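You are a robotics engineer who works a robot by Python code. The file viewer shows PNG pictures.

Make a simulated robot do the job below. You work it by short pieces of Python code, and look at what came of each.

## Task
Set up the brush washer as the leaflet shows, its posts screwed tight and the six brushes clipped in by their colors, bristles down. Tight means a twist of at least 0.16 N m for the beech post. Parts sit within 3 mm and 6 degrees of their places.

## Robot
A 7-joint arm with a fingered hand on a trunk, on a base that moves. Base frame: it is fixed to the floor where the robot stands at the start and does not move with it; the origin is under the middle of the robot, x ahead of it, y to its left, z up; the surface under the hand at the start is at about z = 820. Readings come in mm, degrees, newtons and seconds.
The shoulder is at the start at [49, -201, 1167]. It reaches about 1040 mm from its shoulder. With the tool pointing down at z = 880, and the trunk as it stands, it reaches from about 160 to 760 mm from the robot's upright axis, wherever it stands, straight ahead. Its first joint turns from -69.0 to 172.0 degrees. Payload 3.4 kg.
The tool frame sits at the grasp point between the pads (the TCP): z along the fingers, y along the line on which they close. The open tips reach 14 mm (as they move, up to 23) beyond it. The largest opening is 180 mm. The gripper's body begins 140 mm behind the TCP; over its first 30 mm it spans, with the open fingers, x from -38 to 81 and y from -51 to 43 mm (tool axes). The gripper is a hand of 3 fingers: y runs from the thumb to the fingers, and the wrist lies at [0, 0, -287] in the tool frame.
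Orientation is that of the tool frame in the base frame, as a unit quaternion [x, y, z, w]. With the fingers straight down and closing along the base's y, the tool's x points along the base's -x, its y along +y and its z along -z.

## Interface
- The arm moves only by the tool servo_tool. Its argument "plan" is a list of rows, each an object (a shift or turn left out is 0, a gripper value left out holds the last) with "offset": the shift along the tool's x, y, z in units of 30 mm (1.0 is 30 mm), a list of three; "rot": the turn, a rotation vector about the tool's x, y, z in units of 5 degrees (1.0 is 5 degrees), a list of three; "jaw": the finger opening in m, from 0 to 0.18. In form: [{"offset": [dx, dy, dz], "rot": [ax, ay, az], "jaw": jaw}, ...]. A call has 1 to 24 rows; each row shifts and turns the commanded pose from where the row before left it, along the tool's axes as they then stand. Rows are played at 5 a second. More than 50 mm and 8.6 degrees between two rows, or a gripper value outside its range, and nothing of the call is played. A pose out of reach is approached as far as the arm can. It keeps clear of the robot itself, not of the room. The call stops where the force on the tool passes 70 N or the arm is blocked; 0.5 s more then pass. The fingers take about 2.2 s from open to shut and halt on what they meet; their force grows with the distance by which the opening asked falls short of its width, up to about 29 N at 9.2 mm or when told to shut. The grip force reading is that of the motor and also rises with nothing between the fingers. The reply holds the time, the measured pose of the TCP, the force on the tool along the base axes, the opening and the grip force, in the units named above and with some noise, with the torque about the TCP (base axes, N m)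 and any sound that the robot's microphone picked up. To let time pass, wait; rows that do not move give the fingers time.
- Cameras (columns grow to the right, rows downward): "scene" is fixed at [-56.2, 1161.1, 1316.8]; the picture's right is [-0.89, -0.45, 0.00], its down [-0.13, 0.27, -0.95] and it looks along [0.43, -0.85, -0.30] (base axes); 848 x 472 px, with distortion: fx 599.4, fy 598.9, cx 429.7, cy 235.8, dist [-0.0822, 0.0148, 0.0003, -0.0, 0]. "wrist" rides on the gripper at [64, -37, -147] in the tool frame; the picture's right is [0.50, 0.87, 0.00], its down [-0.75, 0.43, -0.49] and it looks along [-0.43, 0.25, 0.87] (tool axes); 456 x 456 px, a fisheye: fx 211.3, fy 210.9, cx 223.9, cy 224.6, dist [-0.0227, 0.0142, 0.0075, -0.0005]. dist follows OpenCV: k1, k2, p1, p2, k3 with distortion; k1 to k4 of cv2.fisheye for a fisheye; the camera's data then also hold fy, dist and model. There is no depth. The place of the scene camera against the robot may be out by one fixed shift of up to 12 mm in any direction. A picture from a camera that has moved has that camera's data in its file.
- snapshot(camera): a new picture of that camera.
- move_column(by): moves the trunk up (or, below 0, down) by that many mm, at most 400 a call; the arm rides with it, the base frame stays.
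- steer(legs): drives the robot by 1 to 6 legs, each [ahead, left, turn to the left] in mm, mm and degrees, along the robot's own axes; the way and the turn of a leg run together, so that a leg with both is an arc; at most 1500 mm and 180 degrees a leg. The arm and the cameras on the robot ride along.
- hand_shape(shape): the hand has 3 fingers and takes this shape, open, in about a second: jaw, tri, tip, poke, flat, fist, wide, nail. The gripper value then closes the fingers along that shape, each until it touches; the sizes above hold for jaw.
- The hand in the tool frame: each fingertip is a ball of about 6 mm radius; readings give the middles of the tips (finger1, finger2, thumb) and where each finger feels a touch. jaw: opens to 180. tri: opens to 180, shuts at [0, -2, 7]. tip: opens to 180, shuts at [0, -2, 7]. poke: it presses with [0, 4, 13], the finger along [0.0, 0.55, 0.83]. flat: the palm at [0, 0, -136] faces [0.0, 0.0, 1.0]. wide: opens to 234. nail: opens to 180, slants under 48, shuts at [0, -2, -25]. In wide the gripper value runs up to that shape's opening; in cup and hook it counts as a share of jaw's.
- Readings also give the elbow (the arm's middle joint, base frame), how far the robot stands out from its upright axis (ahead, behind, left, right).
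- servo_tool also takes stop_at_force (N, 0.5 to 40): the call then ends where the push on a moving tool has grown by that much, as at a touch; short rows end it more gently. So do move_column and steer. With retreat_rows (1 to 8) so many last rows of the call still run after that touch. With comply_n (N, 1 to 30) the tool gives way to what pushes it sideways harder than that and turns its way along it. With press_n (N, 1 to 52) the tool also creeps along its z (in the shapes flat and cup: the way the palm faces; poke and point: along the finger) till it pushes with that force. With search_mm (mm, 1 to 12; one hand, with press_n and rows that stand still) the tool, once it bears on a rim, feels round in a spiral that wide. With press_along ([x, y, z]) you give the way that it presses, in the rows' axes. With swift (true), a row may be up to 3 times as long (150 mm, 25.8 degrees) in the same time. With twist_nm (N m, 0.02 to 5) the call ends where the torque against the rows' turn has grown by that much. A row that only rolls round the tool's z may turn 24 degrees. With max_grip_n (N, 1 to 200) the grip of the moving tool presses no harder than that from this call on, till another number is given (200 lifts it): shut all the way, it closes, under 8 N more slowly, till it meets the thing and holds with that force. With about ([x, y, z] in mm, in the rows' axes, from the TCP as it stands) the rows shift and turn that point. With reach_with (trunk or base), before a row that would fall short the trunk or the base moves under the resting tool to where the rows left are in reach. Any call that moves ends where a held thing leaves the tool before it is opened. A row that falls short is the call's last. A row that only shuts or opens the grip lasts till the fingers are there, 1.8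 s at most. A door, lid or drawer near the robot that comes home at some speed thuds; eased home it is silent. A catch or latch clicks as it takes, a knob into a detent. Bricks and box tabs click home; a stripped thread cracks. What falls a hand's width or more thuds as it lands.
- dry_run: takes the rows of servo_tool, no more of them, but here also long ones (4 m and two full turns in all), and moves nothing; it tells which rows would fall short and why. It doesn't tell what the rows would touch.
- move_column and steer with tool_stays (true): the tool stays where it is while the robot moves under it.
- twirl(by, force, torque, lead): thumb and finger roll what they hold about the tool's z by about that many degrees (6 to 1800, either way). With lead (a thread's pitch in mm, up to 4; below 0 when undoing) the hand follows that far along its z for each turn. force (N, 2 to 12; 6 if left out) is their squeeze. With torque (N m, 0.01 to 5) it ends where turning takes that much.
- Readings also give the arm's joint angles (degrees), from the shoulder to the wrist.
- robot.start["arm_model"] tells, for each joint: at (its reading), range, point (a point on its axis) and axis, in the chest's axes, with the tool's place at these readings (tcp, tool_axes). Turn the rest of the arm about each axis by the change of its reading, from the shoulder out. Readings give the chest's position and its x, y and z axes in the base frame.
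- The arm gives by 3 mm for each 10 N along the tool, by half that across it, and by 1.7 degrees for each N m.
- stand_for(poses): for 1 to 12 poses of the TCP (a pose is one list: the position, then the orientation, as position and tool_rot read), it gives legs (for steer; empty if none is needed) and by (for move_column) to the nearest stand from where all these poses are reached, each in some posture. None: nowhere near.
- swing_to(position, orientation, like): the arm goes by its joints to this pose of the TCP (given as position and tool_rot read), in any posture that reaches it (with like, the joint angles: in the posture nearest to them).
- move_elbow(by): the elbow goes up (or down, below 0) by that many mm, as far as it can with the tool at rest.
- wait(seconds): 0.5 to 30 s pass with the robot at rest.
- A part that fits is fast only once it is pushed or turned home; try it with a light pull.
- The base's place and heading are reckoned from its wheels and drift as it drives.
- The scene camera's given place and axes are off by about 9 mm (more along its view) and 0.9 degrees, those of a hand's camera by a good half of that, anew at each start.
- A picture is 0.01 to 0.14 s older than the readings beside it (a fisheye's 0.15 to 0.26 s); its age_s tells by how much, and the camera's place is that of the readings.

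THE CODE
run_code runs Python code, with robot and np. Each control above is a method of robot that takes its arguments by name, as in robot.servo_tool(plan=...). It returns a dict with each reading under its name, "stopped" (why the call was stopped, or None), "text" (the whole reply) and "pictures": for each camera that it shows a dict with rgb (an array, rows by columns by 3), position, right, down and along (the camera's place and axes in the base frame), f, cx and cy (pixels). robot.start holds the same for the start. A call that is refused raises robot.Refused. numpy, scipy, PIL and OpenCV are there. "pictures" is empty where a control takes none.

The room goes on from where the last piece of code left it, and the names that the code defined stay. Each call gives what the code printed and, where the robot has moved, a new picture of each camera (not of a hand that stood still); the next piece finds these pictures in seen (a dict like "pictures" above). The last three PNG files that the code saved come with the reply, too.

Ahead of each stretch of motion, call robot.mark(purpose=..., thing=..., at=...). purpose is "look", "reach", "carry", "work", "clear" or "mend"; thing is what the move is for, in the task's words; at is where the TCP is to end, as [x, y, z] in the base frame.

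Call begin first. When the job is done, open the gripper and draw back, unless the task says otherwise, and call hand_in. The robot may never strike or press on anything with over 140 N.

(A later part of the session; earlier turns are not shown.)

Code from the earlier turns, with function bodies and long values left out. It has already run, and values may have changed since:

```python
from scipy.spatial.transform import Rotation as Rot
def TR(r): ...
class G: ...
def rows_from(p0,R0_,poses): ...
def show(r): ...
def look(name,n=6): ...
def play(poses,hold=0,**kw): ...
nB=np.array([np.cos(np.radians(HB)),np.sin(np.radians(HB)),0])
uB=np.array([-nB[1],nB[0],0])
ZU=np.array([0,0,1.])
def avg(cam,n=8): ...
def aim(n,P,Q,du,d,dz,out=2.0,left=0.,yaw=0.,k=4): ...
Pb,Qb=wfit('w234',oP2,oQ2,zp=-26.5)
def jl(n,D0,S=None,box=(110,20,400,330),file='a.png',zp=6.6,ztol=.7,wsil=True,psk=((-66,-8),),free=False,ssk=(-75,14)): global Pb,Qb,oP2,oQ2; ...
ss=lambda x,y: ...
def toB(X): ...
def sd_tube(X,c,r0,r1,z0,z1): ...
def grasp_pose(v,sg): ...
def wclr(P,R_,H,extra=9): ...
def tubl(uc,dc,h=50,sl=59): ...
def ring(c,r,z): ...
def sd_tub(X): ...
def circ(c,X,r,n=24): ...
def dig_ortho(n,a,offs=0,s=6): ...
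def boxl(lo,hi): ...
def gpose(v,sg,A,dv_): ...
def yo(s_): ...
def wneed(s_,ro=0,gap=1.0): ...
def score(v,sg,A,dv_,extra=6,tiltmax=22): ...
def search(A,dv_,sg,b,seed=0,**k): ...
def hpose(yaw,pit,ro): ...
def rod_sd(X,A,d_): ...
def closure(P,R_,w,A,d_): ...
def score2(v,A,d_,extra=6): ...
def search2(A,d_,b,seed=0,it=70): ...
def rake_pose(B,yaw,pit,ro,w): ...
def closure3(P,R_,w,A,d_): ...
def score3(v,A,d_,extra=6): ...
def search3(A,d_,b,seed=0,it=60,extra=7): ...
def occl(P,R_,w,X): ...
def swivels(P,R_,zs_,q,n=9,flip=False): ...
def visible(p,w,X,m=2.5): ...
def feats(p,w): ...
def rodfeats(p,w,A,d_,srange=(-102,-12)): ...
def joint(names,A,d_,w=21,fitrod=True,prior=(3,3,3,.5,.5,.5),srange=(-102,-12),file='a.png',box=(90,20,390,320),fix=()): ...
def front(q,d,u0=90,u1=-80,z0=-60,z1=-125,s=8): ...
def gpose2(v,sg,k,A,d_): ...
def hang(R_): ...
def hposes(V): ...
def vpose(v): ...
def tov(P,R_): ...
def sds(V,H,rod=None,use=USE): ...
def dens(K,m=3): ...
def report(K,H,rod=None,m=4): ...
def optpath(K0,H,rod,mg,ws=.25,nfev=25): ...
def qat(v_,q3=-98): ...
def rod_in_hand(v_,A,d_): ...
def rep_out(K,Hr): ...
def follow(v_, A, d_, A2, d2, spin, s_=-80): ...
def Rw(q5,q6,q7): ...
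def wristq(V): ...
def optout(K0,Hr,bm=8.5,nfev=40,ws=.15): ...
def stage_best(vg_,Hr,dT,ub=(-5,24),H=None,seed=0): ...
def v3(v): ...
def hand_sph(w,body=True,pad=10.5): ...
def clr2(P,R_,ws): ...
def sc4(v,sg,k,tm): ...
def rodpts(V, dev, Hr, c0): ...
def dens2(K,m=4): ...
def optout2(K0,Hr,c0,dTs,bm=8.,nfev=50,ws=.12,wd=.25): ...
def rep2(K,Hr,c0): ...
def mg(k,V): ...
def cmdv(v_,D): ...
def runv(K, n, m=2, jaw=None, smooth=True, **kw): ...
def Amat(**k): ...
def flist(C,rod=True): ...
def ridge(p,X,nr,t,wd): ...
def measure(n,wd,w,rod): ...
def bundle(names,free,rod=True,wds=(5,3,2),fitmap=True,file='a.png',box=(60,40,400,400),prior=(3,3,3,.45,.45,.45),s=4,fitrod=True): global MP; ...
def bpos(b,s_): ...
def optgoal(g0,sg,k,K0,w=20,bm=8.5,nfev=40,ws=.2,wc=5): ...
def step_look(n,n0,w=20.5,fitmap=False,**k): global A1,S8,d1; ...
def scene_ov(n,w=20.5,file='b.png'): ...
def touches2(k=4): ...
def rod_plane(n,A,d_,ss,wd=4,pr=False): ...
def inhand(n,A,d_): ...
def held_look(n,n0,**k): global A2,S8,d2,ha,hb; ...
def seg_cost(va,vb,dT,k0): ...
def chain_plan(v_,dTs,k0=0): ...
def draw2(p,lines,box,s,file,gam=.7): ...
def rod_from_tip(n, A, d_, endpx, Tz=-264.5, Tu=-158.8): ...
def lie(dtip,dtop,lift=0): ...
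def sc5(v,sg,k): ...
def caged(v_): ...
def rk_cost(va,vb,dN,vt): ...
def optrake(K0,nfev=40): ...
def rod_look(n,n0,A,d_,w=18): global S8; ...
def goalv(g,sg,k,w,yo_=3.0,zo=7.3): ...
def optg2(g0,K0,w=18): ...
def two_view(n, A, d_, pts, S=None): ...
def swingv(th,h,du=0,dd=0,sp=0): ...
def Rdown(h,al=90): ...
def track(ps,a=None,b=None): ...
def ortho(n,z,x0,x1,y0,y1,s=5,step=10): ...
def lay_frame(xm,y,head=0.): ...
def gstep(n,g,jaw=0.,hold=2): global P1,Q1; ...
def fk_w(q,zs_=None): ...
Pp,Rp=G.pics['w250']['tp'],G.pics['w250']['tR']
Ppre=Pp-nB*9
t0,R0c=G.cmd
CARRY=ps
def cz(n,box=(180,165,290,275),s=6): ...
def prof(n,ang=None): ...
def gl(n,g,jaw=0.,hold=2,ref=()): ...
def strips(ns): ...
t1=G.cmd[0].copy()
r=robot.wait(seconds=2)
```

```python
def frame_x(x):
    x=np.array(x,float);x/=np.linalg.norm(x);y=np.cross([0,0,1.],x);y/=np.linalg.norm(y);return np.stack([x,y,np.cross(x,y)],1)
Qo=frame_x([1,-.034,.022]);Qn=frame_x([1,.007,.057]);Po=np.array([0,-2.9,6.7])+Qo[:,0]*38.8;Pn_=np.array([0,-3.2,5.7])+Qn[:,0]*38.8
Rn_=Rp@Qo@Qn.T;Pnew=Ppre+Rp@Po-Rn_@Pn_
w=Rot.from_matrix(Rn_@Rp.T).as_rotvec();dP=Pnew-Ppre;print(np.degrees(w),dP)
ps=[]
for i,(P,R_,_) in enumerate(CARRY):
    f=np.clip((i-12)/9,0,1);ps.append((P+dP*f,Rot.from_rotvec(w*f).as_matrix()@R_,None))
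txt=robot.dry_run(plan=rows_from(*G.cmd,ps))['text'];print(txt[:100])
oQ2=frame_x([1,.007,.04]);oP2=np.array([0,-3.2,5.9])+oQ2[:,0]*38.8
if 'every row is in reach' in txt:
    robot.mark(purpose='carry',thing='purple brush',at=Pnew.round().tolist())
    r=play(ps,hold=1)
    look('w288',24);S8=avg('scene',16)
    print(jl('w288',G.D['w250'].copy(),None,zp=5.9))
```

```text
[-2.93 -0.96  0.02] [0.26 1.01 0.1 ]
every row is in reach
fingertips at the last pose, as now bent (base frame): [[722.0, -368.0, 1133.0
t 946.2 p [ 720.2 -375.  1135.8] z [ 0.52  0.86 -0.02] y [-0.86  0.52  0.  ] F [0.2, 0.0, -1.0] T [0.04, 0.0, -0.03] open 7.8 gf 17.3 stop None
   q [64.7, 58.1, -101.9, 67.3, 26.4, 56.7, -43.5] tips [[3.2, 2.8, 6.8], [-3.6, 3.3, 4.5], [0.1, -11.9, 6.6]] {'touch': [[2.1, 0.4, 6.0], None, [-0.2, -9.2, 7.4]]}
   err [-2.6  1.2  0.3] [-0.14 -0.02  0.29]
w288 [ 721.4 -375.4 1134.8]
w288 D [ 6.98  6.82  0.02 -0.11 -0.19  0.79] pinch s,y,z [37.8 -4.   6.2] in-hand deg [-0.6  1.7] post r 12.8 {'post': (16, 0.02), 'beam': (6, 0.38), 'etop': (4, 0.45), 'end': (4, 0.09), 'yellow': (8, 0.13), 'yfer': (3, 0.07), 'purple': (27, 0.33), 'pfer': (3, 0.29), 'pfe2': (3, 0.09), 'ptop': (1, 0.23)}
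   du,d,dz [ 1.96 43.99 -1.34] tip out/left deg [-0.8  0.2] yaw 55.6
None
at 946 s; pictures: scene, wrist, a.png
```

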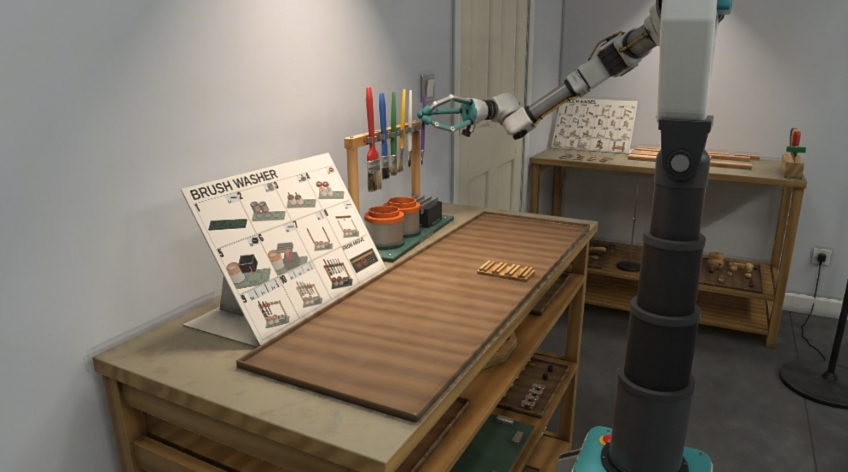

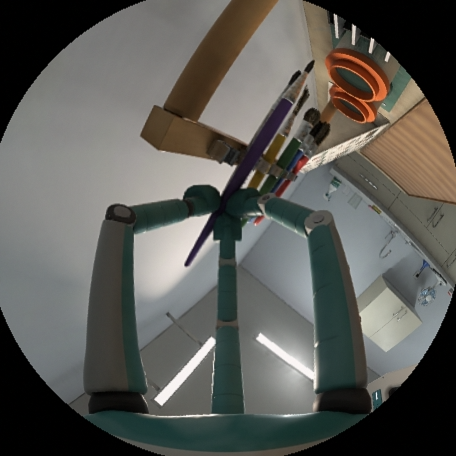

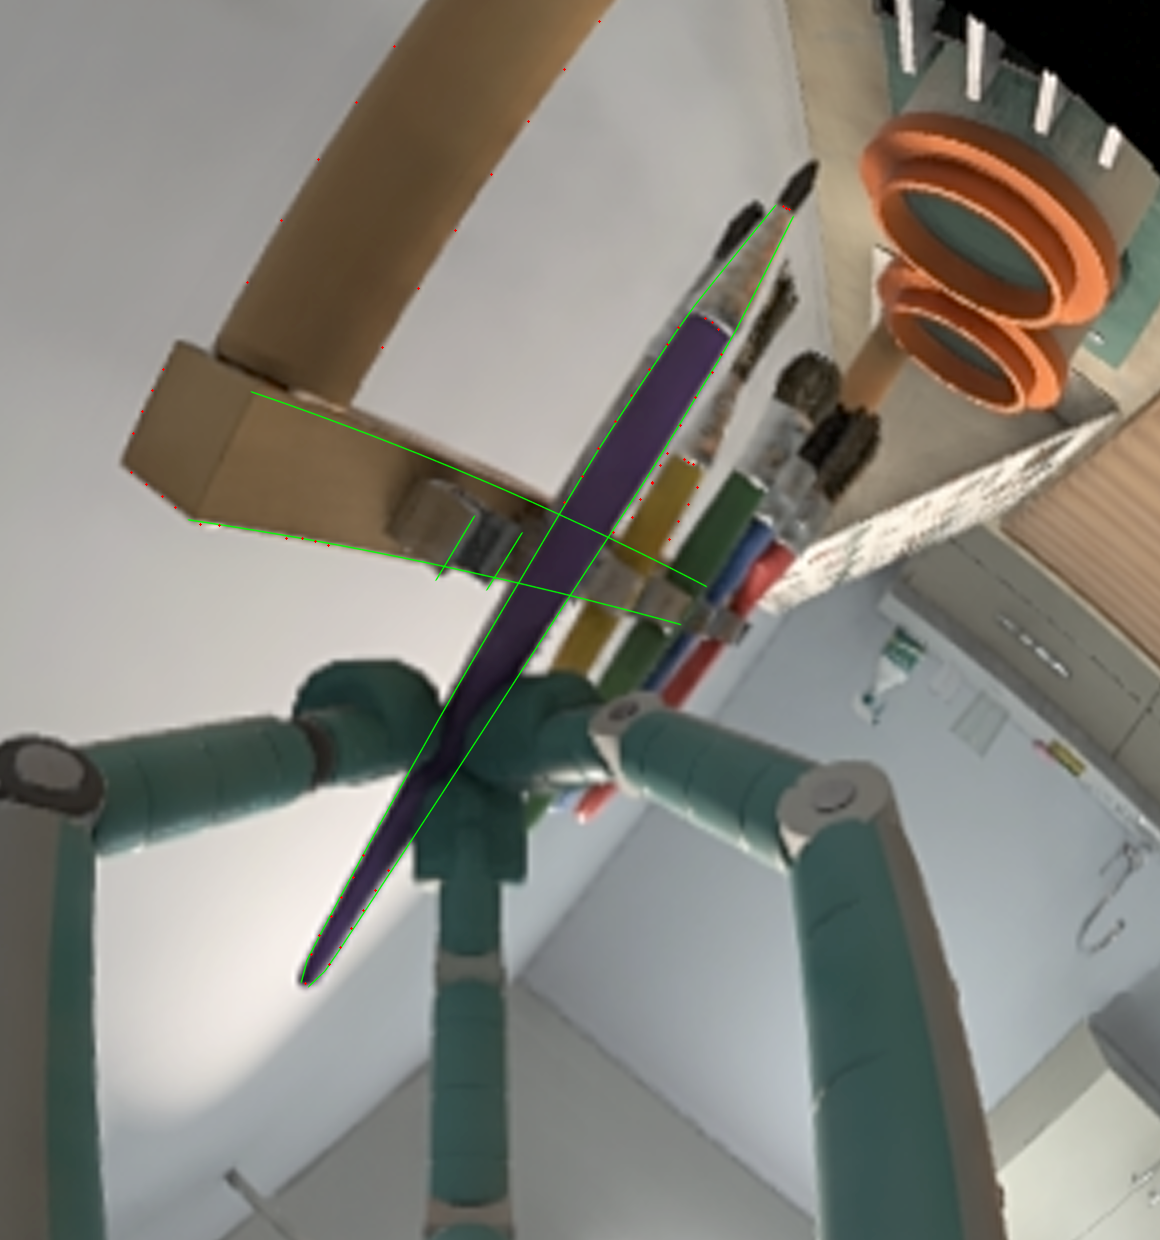

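```python
keep=(oP2.copy(),oQ2.copy(),Pb.copy(),Qb.copy())
for n in('w250','w251'):
    oP2=np.array([38.8,-4,6.9]);oQ2=frame_x([1,-.034,.005])
    jl(n,G.D[n].copy(),None,file='b.png' if n=='w250' else 'c.png',psk=((-66,-8),) if n=='w250' else((-66,14),))
oP2,oQ2,Pb,Qb=keep
print(oP2,oQ2[:,0],toB(Pb))
```

```text
w250 D [ 5.92  8.1  -0.17 -0.26 -0.37  0.7 ] pinch s,y,z [37.5 -2.8  7. ] in-hand deg [-2.5 -1.9] post r 12.8 {'post': (16, 0.04), 'beam': (6, 0.27), 'etop': (4, 0.08), 'end': (4, 0.1), 'yellow': (8, 0.16), 'yfer': (3, 0.2), 'purple': (28, 0.14), 'pfer': (3, 0.01), 'pfe2': (3, 0.02), 'ptop': (1, 0.36)}
   du,d,dz [ 1.48 35.03 -1.29] tip out/left deg [ 0.3 -0.8] yaw 55.3
w251 D [ 6.12  7.89 -0.39 -0.45 -0.02  0.49] pinch s,y,z [37.2 -2.6  6.1] in-hand deg [-2.5 -2.7] post r 12.8 {'post': (16, 0.02), 'beam': (6, 0.21), 'etop': (4, 0.38), 'end': (4, 0.19), 'yellow': (8, 0.27), 'yfer': (3, 0.26), 'purple': (28, 0.14), 'pfer': (3, 0.01), 'pfe2': (3, 0.03), 'ptop': (1, 0.46)}
   du,d,dz [-0.38 22.02 -0.48] tip out/left deg [ 1.1 -1.7] yaw 55.2
[37.78 -4.39  7.33] [ 1.   -0.01  0.03] [-143.34   43.99   -1.34]
at 946 s; pictures: b.png, c.png
```

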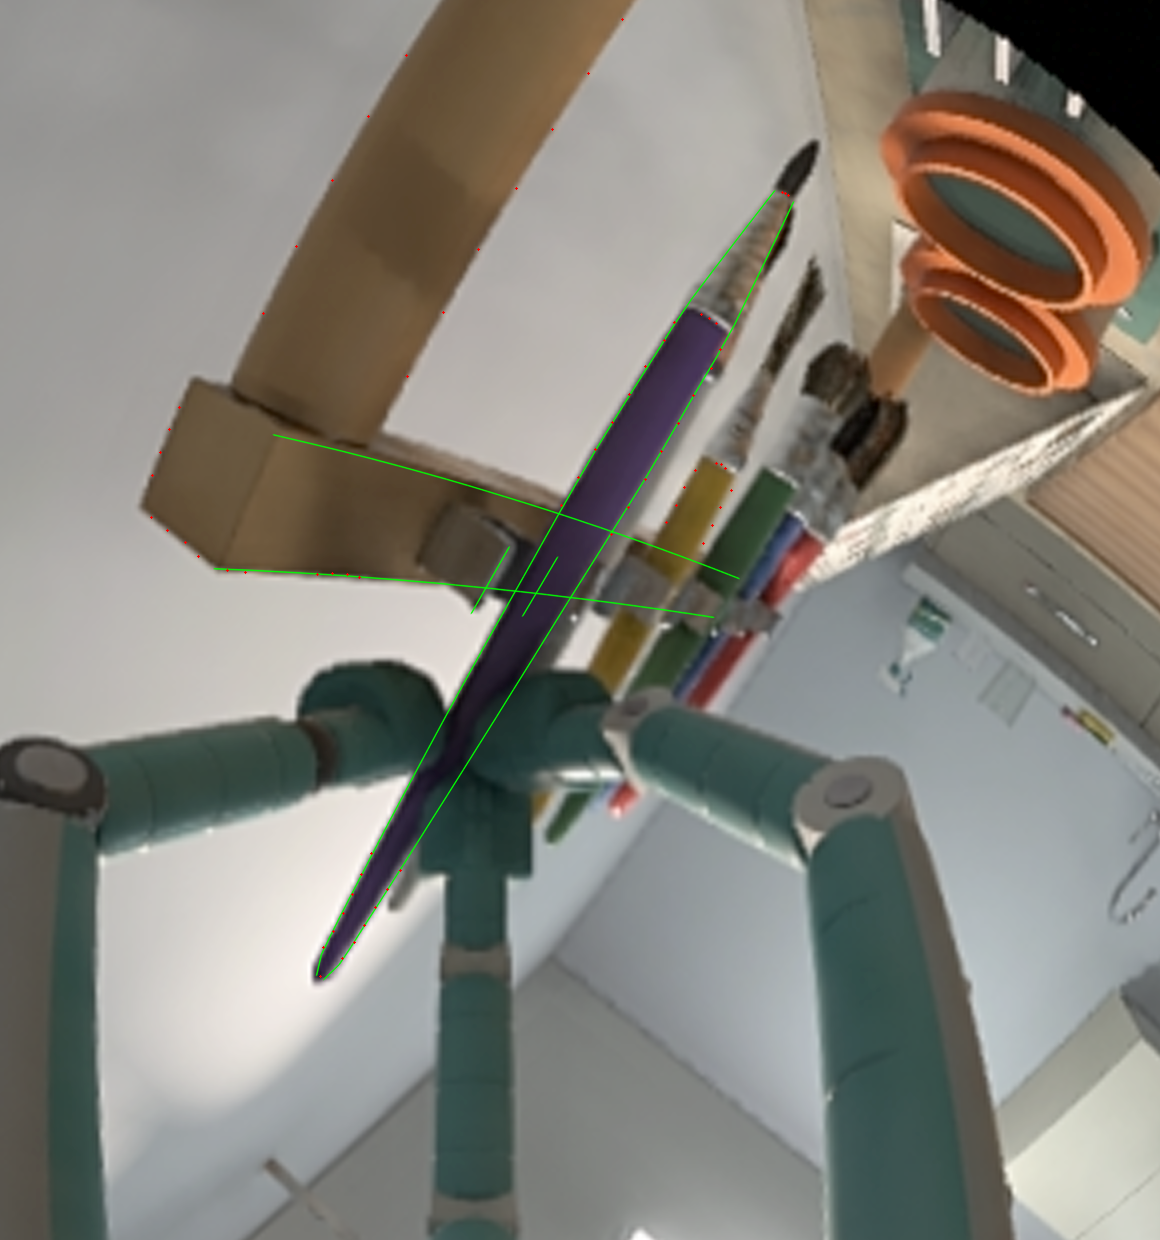

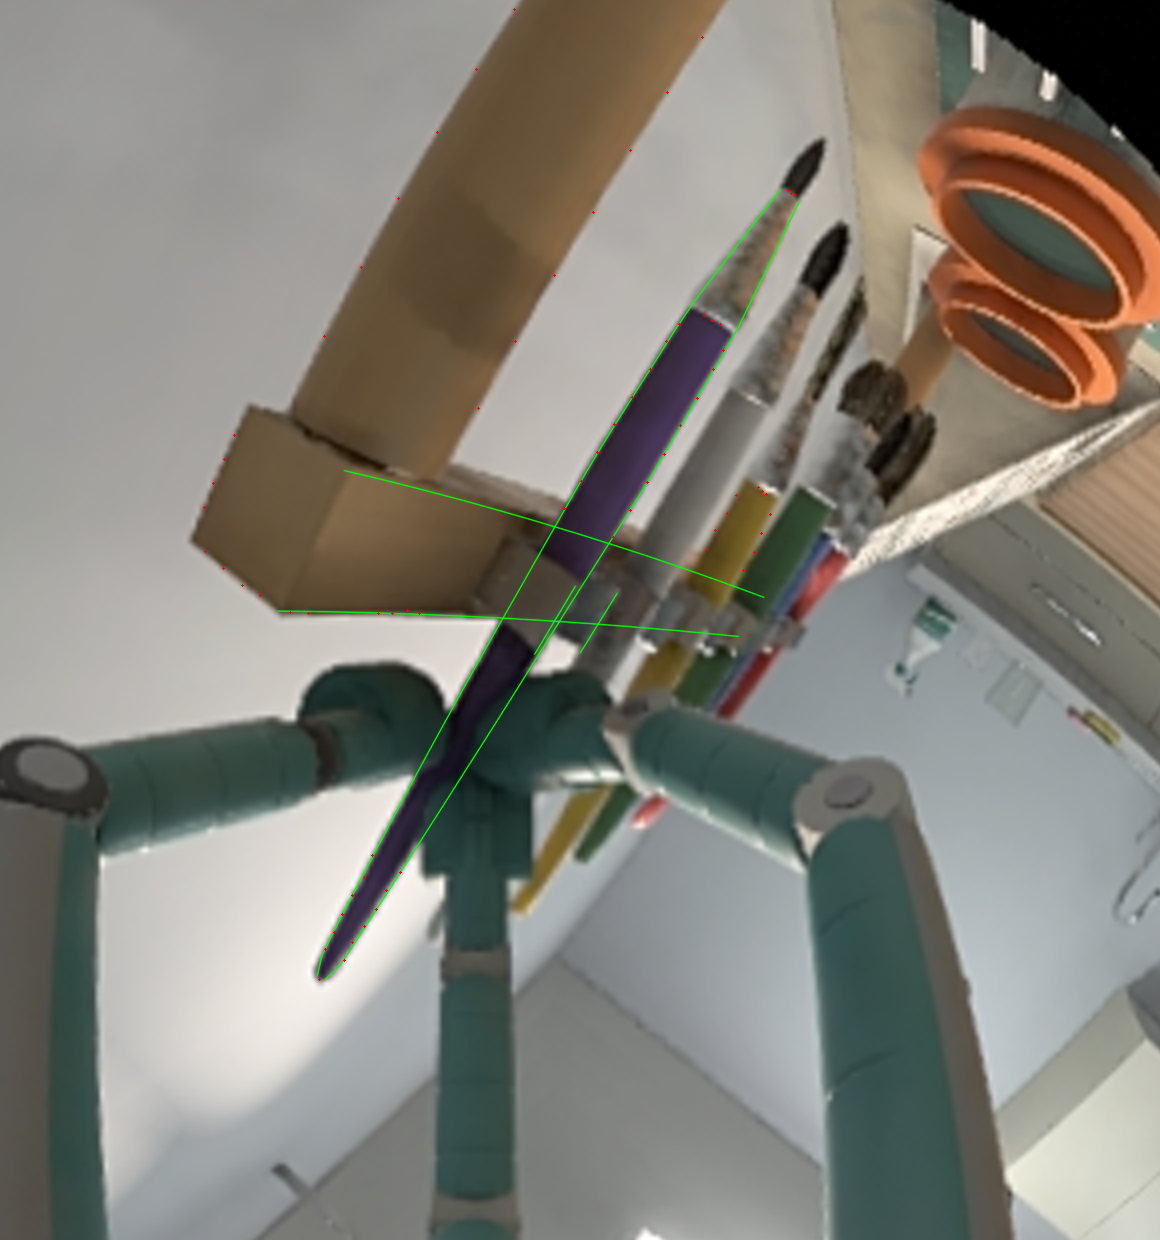

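```python
ps=aim('w288',Pb,Qb,0.4,35.5,-1.0,out=-.2,left=0.,yaw=0.,k=3)
robot.mark(purpose='carry',thing='purple brush',at=ps[-1][0].round().tolist())
r=play(ps,hold=3,stop_at_force=2)
look('w289',24);S8=avg('scene',16)
jl('w289',G.D['w288'].copy(),None,zp=5.9)
```

```text
t 947.5 p [ 731.1 -376.7 1137.3] z [ 0.52  0.85 -0.03] y [-0.85  0.52  0.01] F [1.1, 0.7, -0.2] T [0.01, 0.03, -0.01] open 7.7 gf 17.4 stop None
   q [67.0, 56.8, -104.9, 65.2, 27.8, 57.6, -42.8] tips [[3.2, 2.8, 6.8], [-3.6, 3.3, 4.5], [0.1, -11.9, 6.6]] {'mean force': [0.17, -0.17, -0.16], 'touch': [[1.3, 0.7, 6.3], None, [0.4, -9.5, 6.4]]}
   err [-0.7  0.3  1.4] [-0.   -0.11  0.07]
w289 [ 730.8 -376.3 1137.3]
w289 D [ 5.85  8.07 -0.98 -0.07 -0.2   0.85] pinch s,y,z [37.7 -3.9  6.4] in-hand deg [-0.4  1.8] post r 12.7 {'post': (16, 0.1), 'beam': (6, 0.14), 'etop': (4, 0.01), 'end': (4, 0.1), 'yellow': (8, 0.1), 'yfer': (3, 0.17), 'purple': (28, 0.14), 'pfer': (3, 0.01), 'pfe2': (3, 0.11), 'ptop': (1, 0.33)}
   du,d,dz [ 1.52 35.45 -0.39] tip out/left deg [-0.2  0.3] yaw 55.5
at 948 s; pictures: scene, wrist, a.png
```

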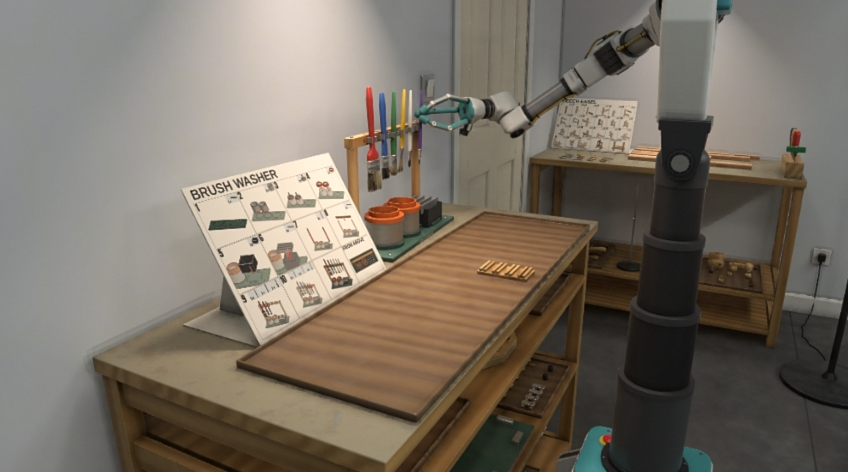

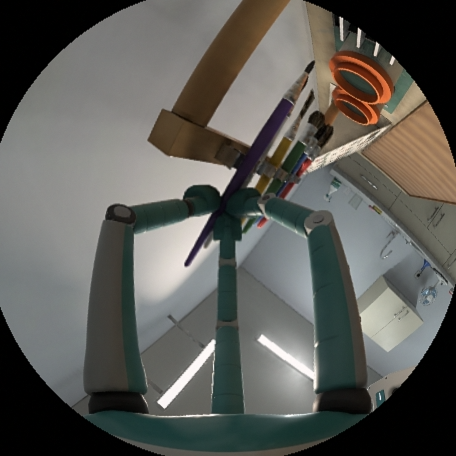

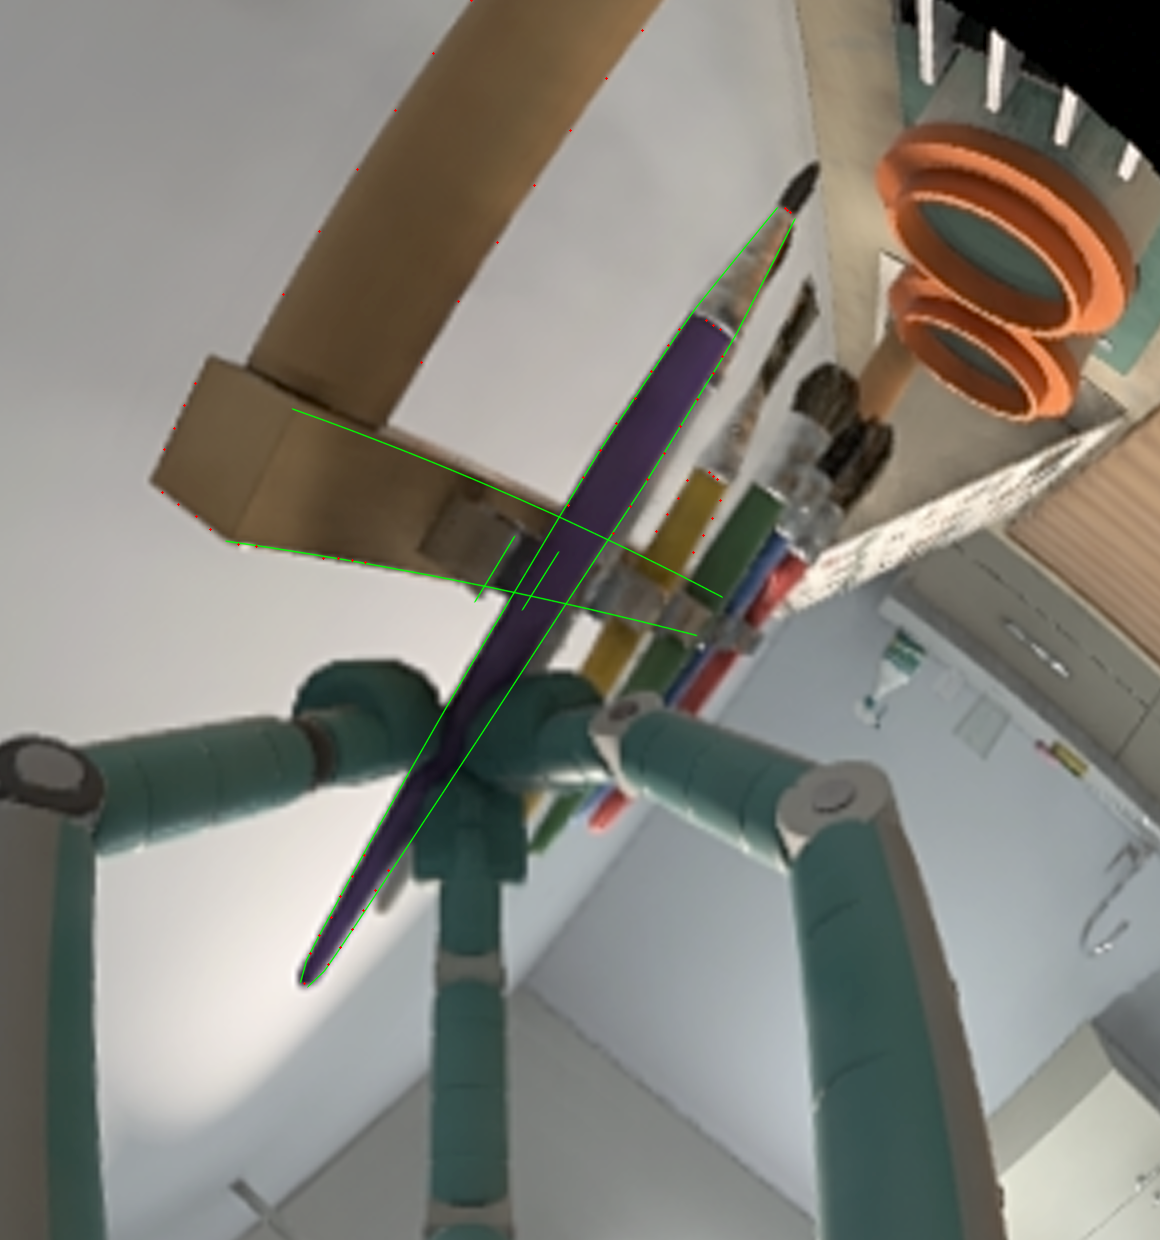

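```python
t0,R0c=G.cmd
tb=t0-uB*1.0-ZU*.8
ps=[(tb+nB*a,R0c,None) for a in(2,5,8,10.6,12.6,14.1,15.3,16.3)]
robot.mark(purpose='work',thing='purple brush',at=ps[-1][0].round().tolist())
r=play(ps,hold=3,stop_at_force=3);print(r['text'])
look('w290',24);S8=avg('scene',16)
jl('w290',G.D['w289'].copy(),None,zp=5.9,psk=((-66,14),))
```

```text
t 950.1 p [ 745.3 -375.7 1138. ] z [ 0.52  0.86 -0.03] y [-0.86  0.52  0.01] F [-0.1, 0.2, 0.7] T [0.01, -0.01, 0.05] open 8.7 gf 17.0 stop stopped in row 10: the force on the tool changed by as much as was asked; the commanded pose now lies on the row's line, as far along as the tool got
   q [67.2, 54.2, -105.1, 60.7, 27.7, 59.1, -41.3] tips [[2.7, 3.7, 6.7], [-3.5, 3.1, 4.8], [0.4, -11.0, 6.2]] {'mean force': [-2.53, 0.2, 1.66], 'touch': [[0.9, 2.0, 6.1], None, [-0.5, -7.5, 5.8]], 'heard': 'snap'}
   err [-2.8  1.2  2.9] [-0.08  0.04  0.29]
time_s: 950.1
position: [745.3, -375.7, 1138.0]
tool_rot: [-0.349, 0.626, 0.347, 0.605]
force: [-0.1, 0.2, 0.7]
mean force: [-2.53, 0.2, 1.66]
wrist_torque: [0.01, -0.01, 0.05]
opening: 8.7
gripper_force: 17.0
shape: jaw
fingertips: [[2.7, 3.7, 6.7], [-3.5, 3.1, 4.8], [0.4, -11.0, 6.2]]
touch: [[0.9, 2.0, 6.1], -, [-0.5, -7.5, 5.8]]
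joint angles: [67.2, 54.2, -105.1, 60.7, 27.7, 59.1, -41.3]
elbow: [263.9, -594.4, 1303.6]
joints allow a turn about the tool's z of: [220.0, -150.0]
trunk travel left (down, up): [-516.0, 27.0]
robot x, y, heading: [19.9, -104.6, -0.2]
stands out: [753.0, 277.0, 265.0, 579.0]
chest position: [22.8, -107.5, 1409.6]
chest axes: [[1.0, -0.006, -0.0031], [0.006, 1.0, 0.0057], [0.003, -0.0057, 1.0]]
heard: snap
stopped in row 10: the force on the tool changed by as much as was asked; the commanded pose now lies on the row's line, as far along as the tool got
w290 [ 744.9 -376.1 1136.9]
w290 D [ 6.18  8.05 -0.76 -0.29 -0.21  0.73] pinch s,y,z [38.  -3.4  5.8] in-hand deg [-0.7  0.8] post r 12.8 {'post': (17, 0.05), 'beam': (6, 0.3), 'etop': (4, 0.24), 'end': (4, 0.08), 'yellow': (8, 0.24), 'yfer': (3, 0.16), 'purple': (28, 0.15), 'pfer': (3, 0.28), 'pfe2': (3, 0.03), 'ptop': (1, 0.15)}
   du,d,dz [ 0.   21.91 -0.23] tip out/left deg [ 0.2 -0.9] yaw 55.5
at 950 s; pictures: scene, wrist, a.png
```

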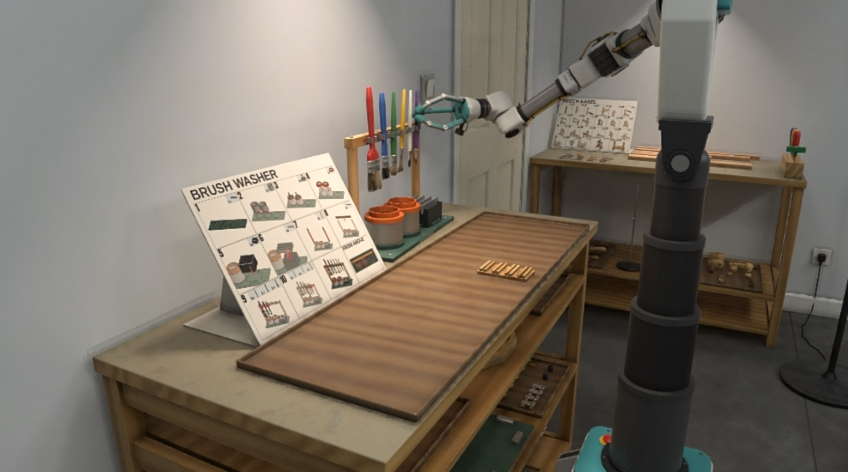

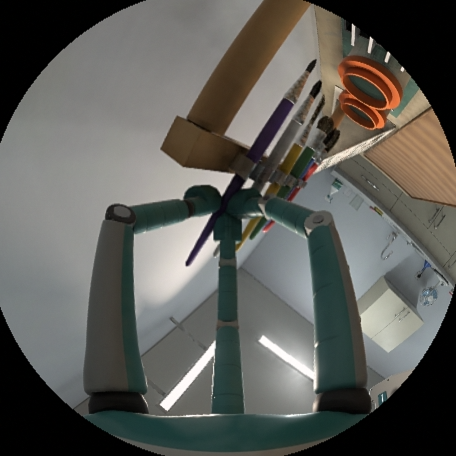

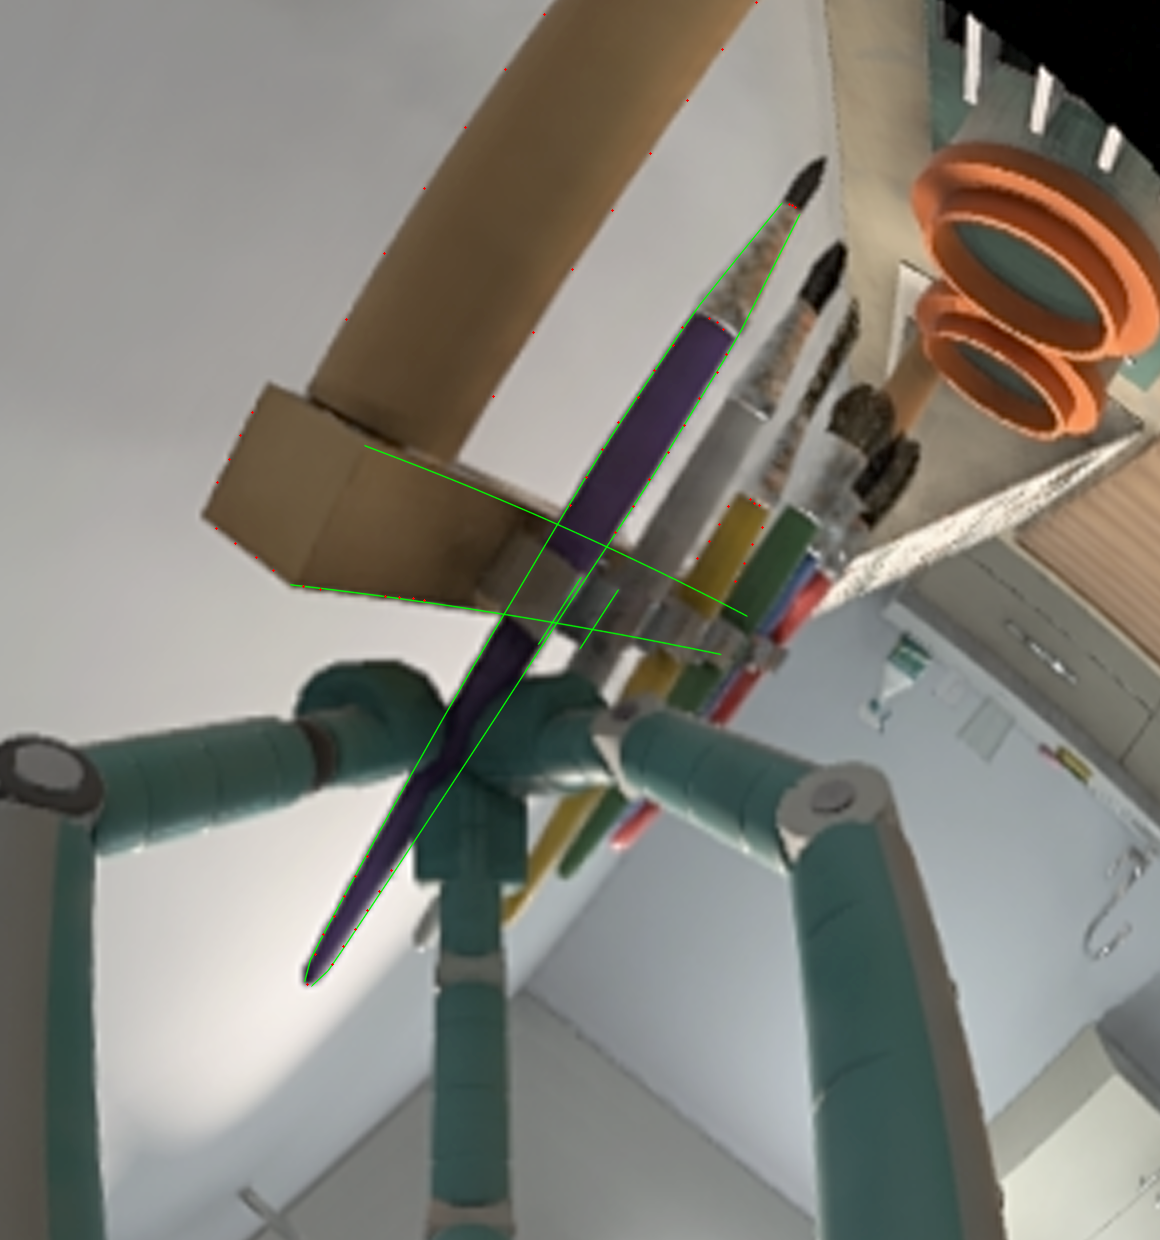

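```python
G.cmd=TR(G.last)
def still(g=None,n=3,jaw=None):
    kw={} if g is None else dict(max_grip_n=g)
    rows=[{} if jaw is None else {'jaw':jaw} for _ in range(n)]
    r=robot.servo_tool(plan=rows,**kw);G.last=r
    F=np.array(r['mean force']) if 'mean force' in r else np.array(r['force'])
    print('t',r['time_s'],'p',r['position'],'F(u,n,z)',np.round([F@uB,F@nB,F[2]],2),'T',r['wrist_torque'],'gf',r['gripper_force'],'open',r['opening'],'heard',r.get('heard'),'stop',r['stopped']);print('    tips',r['fingertips'],'touch',r.get('touch'))
    return r
r=robot.wait(seconds=1.5);show(r)
```

```text
t 951.6 p [ 745.6 -375.6 1137.8] z [ 0.52  0.85 -0.03] y [-0.85  0.52  0.01] F [-0.9, -0.3, 3.6] T [0.01, -0.04, 0.0] open 8.8 gf 16.7 stop None
   q [67.2, 54.0, -105.1, 60.5, 27.7, 59.2, -41.3] tips [[2.7, 3.7, 6.7], [-3.5, 3.1, 4.8], [0.4, -11.0, 6.2]] {'mean force': [-1.17, -0.21, 1.79], 'touch': [[0.4, 1.5, 5.8], None, [0.1, -8.3, 6.0]]}
at 952 s; pictures: scene, wrist
```

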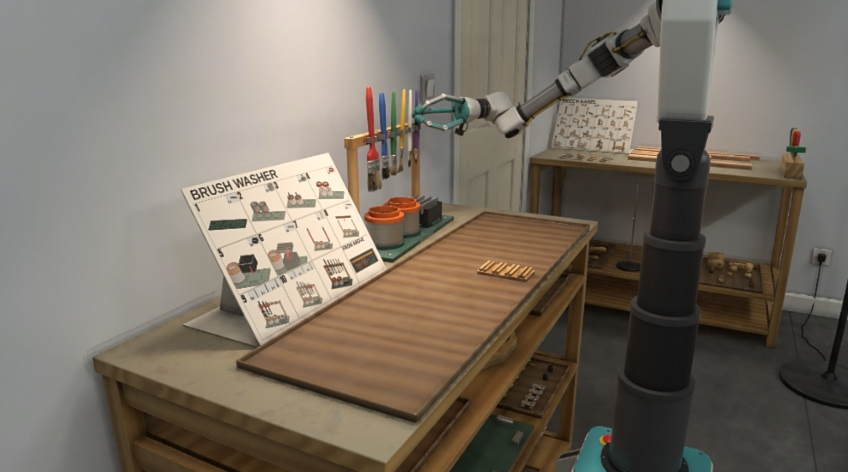

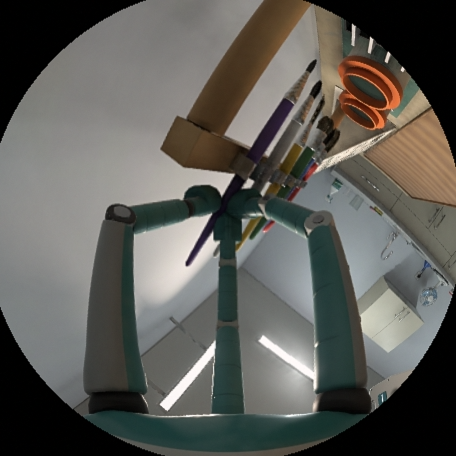

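```python
robot.mark(purpose='clear',thing='purple brush',at=G.cmd[0].round().tolist())
def ease(gs):
    for g in gs:
        r=still(g,3,0.);F=np.array(r['mean force'])
        if r.get('heard') or r['stopped'] or np.linalg.norm(F)>3.2 or F@nB>.5: print('halt at',g);return False
    return True
ease((14,11.5,9.5))
```

```text
t 952.8 p [745.6, -375.6, 1137.8] F(u,n,z) [-0.68 -1.23  2.04] T [0.0, -0.03, 0.02] gf 14.4 open 8.8 heard None stop None
    tips [[2.7, 3.7, 6.7], [-3.5, 3.1, 4.8], [0.4, -11.0, 6.2]] touch [[1.1, 2.1, 6.1], None, [0.1, -8.2, 6.1]]
t 953.8 p [745.5, -375.6, 1137.8] F(u,n,z) [-0.31 -1.36  2.08] T [-0.04, 0.02, 0.04] gf 12.0 open 8.9 heard None stop None
    tips [[2.7, 3.7, 6.7], [-3.9, 4.8, 5.5], [0.4, -11.0, 6.2]] touch [[2.4, 1.9, 5.7], None, [0.1, -7.9, 6.0]]
t 954.5 p [745.4, -375.6, 1137.8] F(u,n,z) [-0.28 -1.37  2.18] T [0.01, -0.01, 0.02] gf 9.4 open 8.7 heard None stop None
    tips [[2.7, 3.7, 6.7], [-3.9, 4.8, 5.5], [0.4, -11.3, 6.5]] touch [[2.0, 1.2, 6.1], None, [-0.5, -8.2, 6.4]]
at 955 s; pictures: scene, wrist
```

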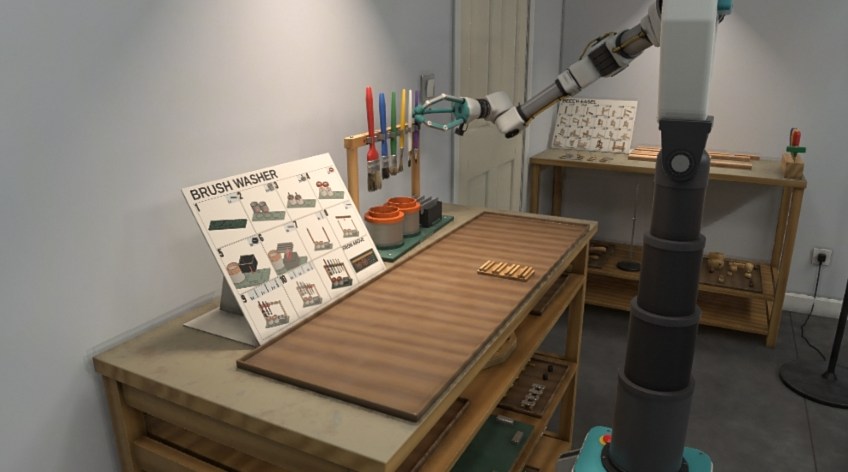

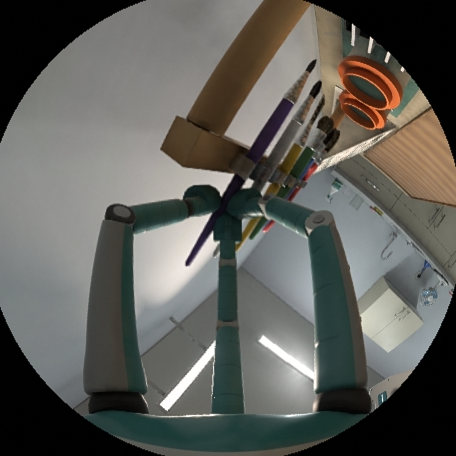

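```python
ease((7.5,6,4.8,3.8))
```

```text
t 955.3 p [745.4, -375.7, 1137.8] F(u,n,z) [-0.39 -1.93  1.85] T [-0.02, 0.01, 0.0] gf 8.3 open 7.9 heard None stop None
    tips [[4.2, 3.8, 6.0], [-4.5, 3.3, 6.2], [0.4, -11.3, 6.5]] touch [[1.9, 2.0, 7.3], None, [0.0, -8.2, 7.4]]
t 956.0 p [745.4, -375.8, 1137.7] F(u,n,z) [-0.55 -1.23  1.71] T [-0.01, 0.01, 0.03] gf 5.8 open 7.9 heard None stop None
    tips [[4.2, 3.8, 6.0], [-4.5, 3.3, 6.2], [0.4, -11.3, 6.5]] touch [[1.9, 1.6, 7.3], None, [-0.1, -8.3, 7.2]]
t 956.8 p [745.3, -375.9, 1137.7] F(u,n,z) [-0.22 -2.03  1.65] T [0.02, 0.0, 0.01] gf 4.9 open 7.5 heard None stop None
    tips [[4.2, 3.8, 6.0], [-4.5, 3.3, 6.2], [0.4, -11.3, 6.5]] touch [[1.4, 1.2, 6.7], None, [0.1, -7.2, 6.9]]
t 957.5 p [745.4, -375.9, 1137.7] F(u,n,z) [-0.58 -1.54  1.5 ] T [-0.02, 0.04, -0.01] gf 3.7 open 7.4 heard None stop None
    tips [[4.2, 3.8, 6.0], [-5.2, 4.8, 5.3], [0.4, -11.3, 6.5]] touch [[2.1, 1.9, 6.8], None, [0.3, -8.5, 7.4]]
at 958 s; pictures: scene, wrist
```

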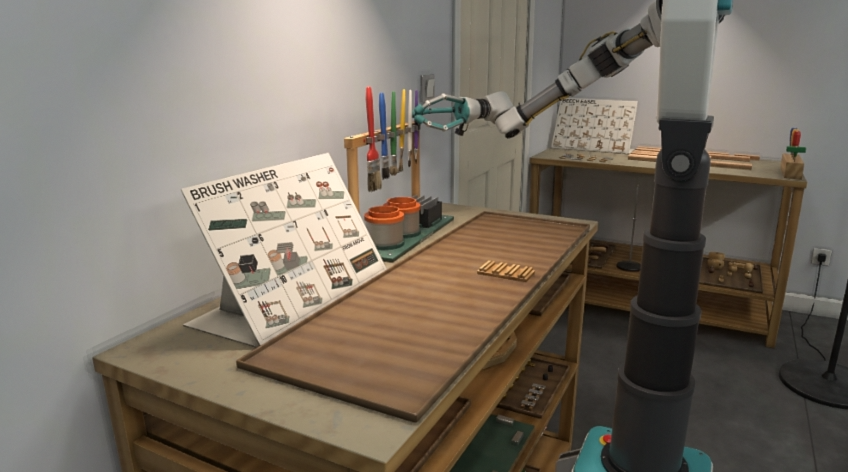

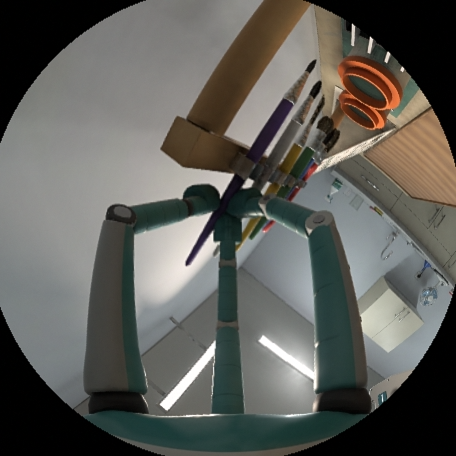

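```python
ease((2.8,2,1.4,1))
```

```text
t 958.6 p [745.4, -375.8, 1137.7] F(u,n,z) [-0.48 -1.52  1.46] T [0.0, 0.0, 0.01] gf 2.3 open 8.1 heard None stop None
    tips [[4.3, 5.1, 7.5], [-5.7, 4.5, 6.0], [0.4, -11.3, 6.5]] touch [[2.7, 2.4, 6.3], [-4.2, 2.0, 6.7], [-0.6, -7.4, 7.2]]
t 959.3 p [745.5, -375.8, 1137.7] F(u,n,z) [-0.92 -1.42  1.46] T [-0.02, -0.02, -0.03] gf 1.9 open 8.1 heard None stop None
    tips [[4.3, 5.1, 7.5], [-5.7, 4.5, 6.0], [0.4, -11.3, 6.5]] touch [[2.8, 2.0, 6.7], [-4.1, 1.7, 7.0], [-0.2, -8.1, 7.4]]
t 960.0 p [745.5, -375.9, 1137.6] F(u,n,z) [-0.73 -1.49  1.24] T [0.01, -0.02, 0.02] gf 1.5 open 8.2 heard None stop None
    tips [[4.3, 5.1, 7.5], [-7.3, 5.2, 6.8], [0.4, -11.3, 6.5]] touch [[3.0, 0.7, 7.0], [-4.0, 2.3, 6.9], [0.1, -8.1, 7.6]]
t 960.8 p [745.6, -375.8, 1137.6] F(u,n,z) [-0.84 -1.45  1.55] T [0.04, 0.0, -0.02] gf 1.1 open 7.4 heard None stop None
    tips [[5.5, 5.0, 6.9], [-7.3, 5.2, 6.8], [0.2, -12.7, 8.0]] touch [[2.7, 1.9, 6.1], [-5.2, 1.8, 7.4], [0.0, -8.4, 8.2]]
at 961 s; pictures: scene, wrist
```

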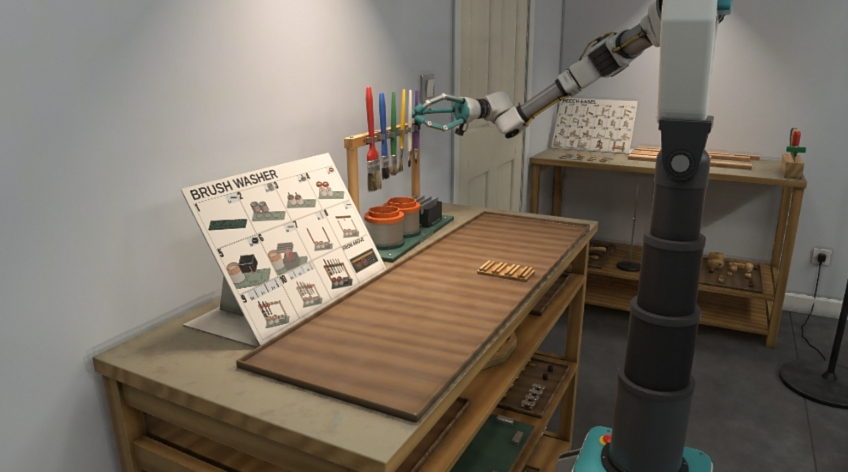

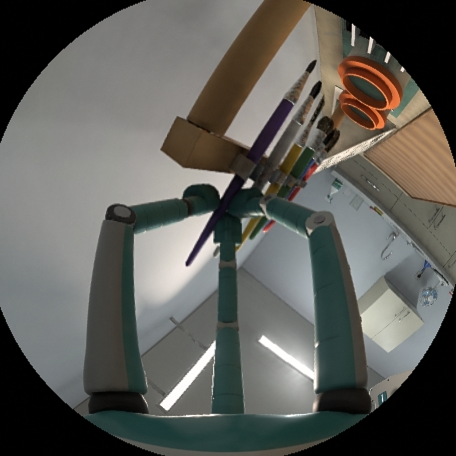

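```python
r=still(None,4,.024);G.jaw=.024
look('w291',24);S8=avg('scene',16)
if not r.get('heard'): jl('w291',G.D['w290'].copy(),None,zp=5.9,ztol=3,psk=((-66,14),))
```

```text
t 962.6 p [745.0, -374.8, 1136.4] F(u,n,z) [-0.25 -0.39  0.24] T [0.03, 0.03, 0.0] gf 0.1 open 23.6 heard None stop None
    tips [[16.1, 10.6, 7.1], [-14.6, 8.8, 7.3], [0.2, -19.7, 8.1]] touch None
w291 [ 745.  -374.9 1135.7]
w291 D [ 7.46  7.69 -0.07 -0.24 -0.09  0.86] pinch s,y,z [37.2 -2.8  5.3] in-hand deg [-0.8  0.6] post r 12.7 {'post': (17, 0.03), 'beam': (6, 0.27), 'etop': (4, 0.31), 'end': (4, 0.11), 'yellow': (8, 0.18), 'yfer': (3, 0.09), 'purple': (28, 0.13), 'pfer': (3, 0.12), 'pfe2': (3, 0.05), 'ptop': (1, 0.03)}
   du,d,dz [ 0.42 21.53 -0.15] tip out/left deg [ 0.3 -1.1] yaw 55.6
at 963 s; pictures: scene, wrist, a.png
```

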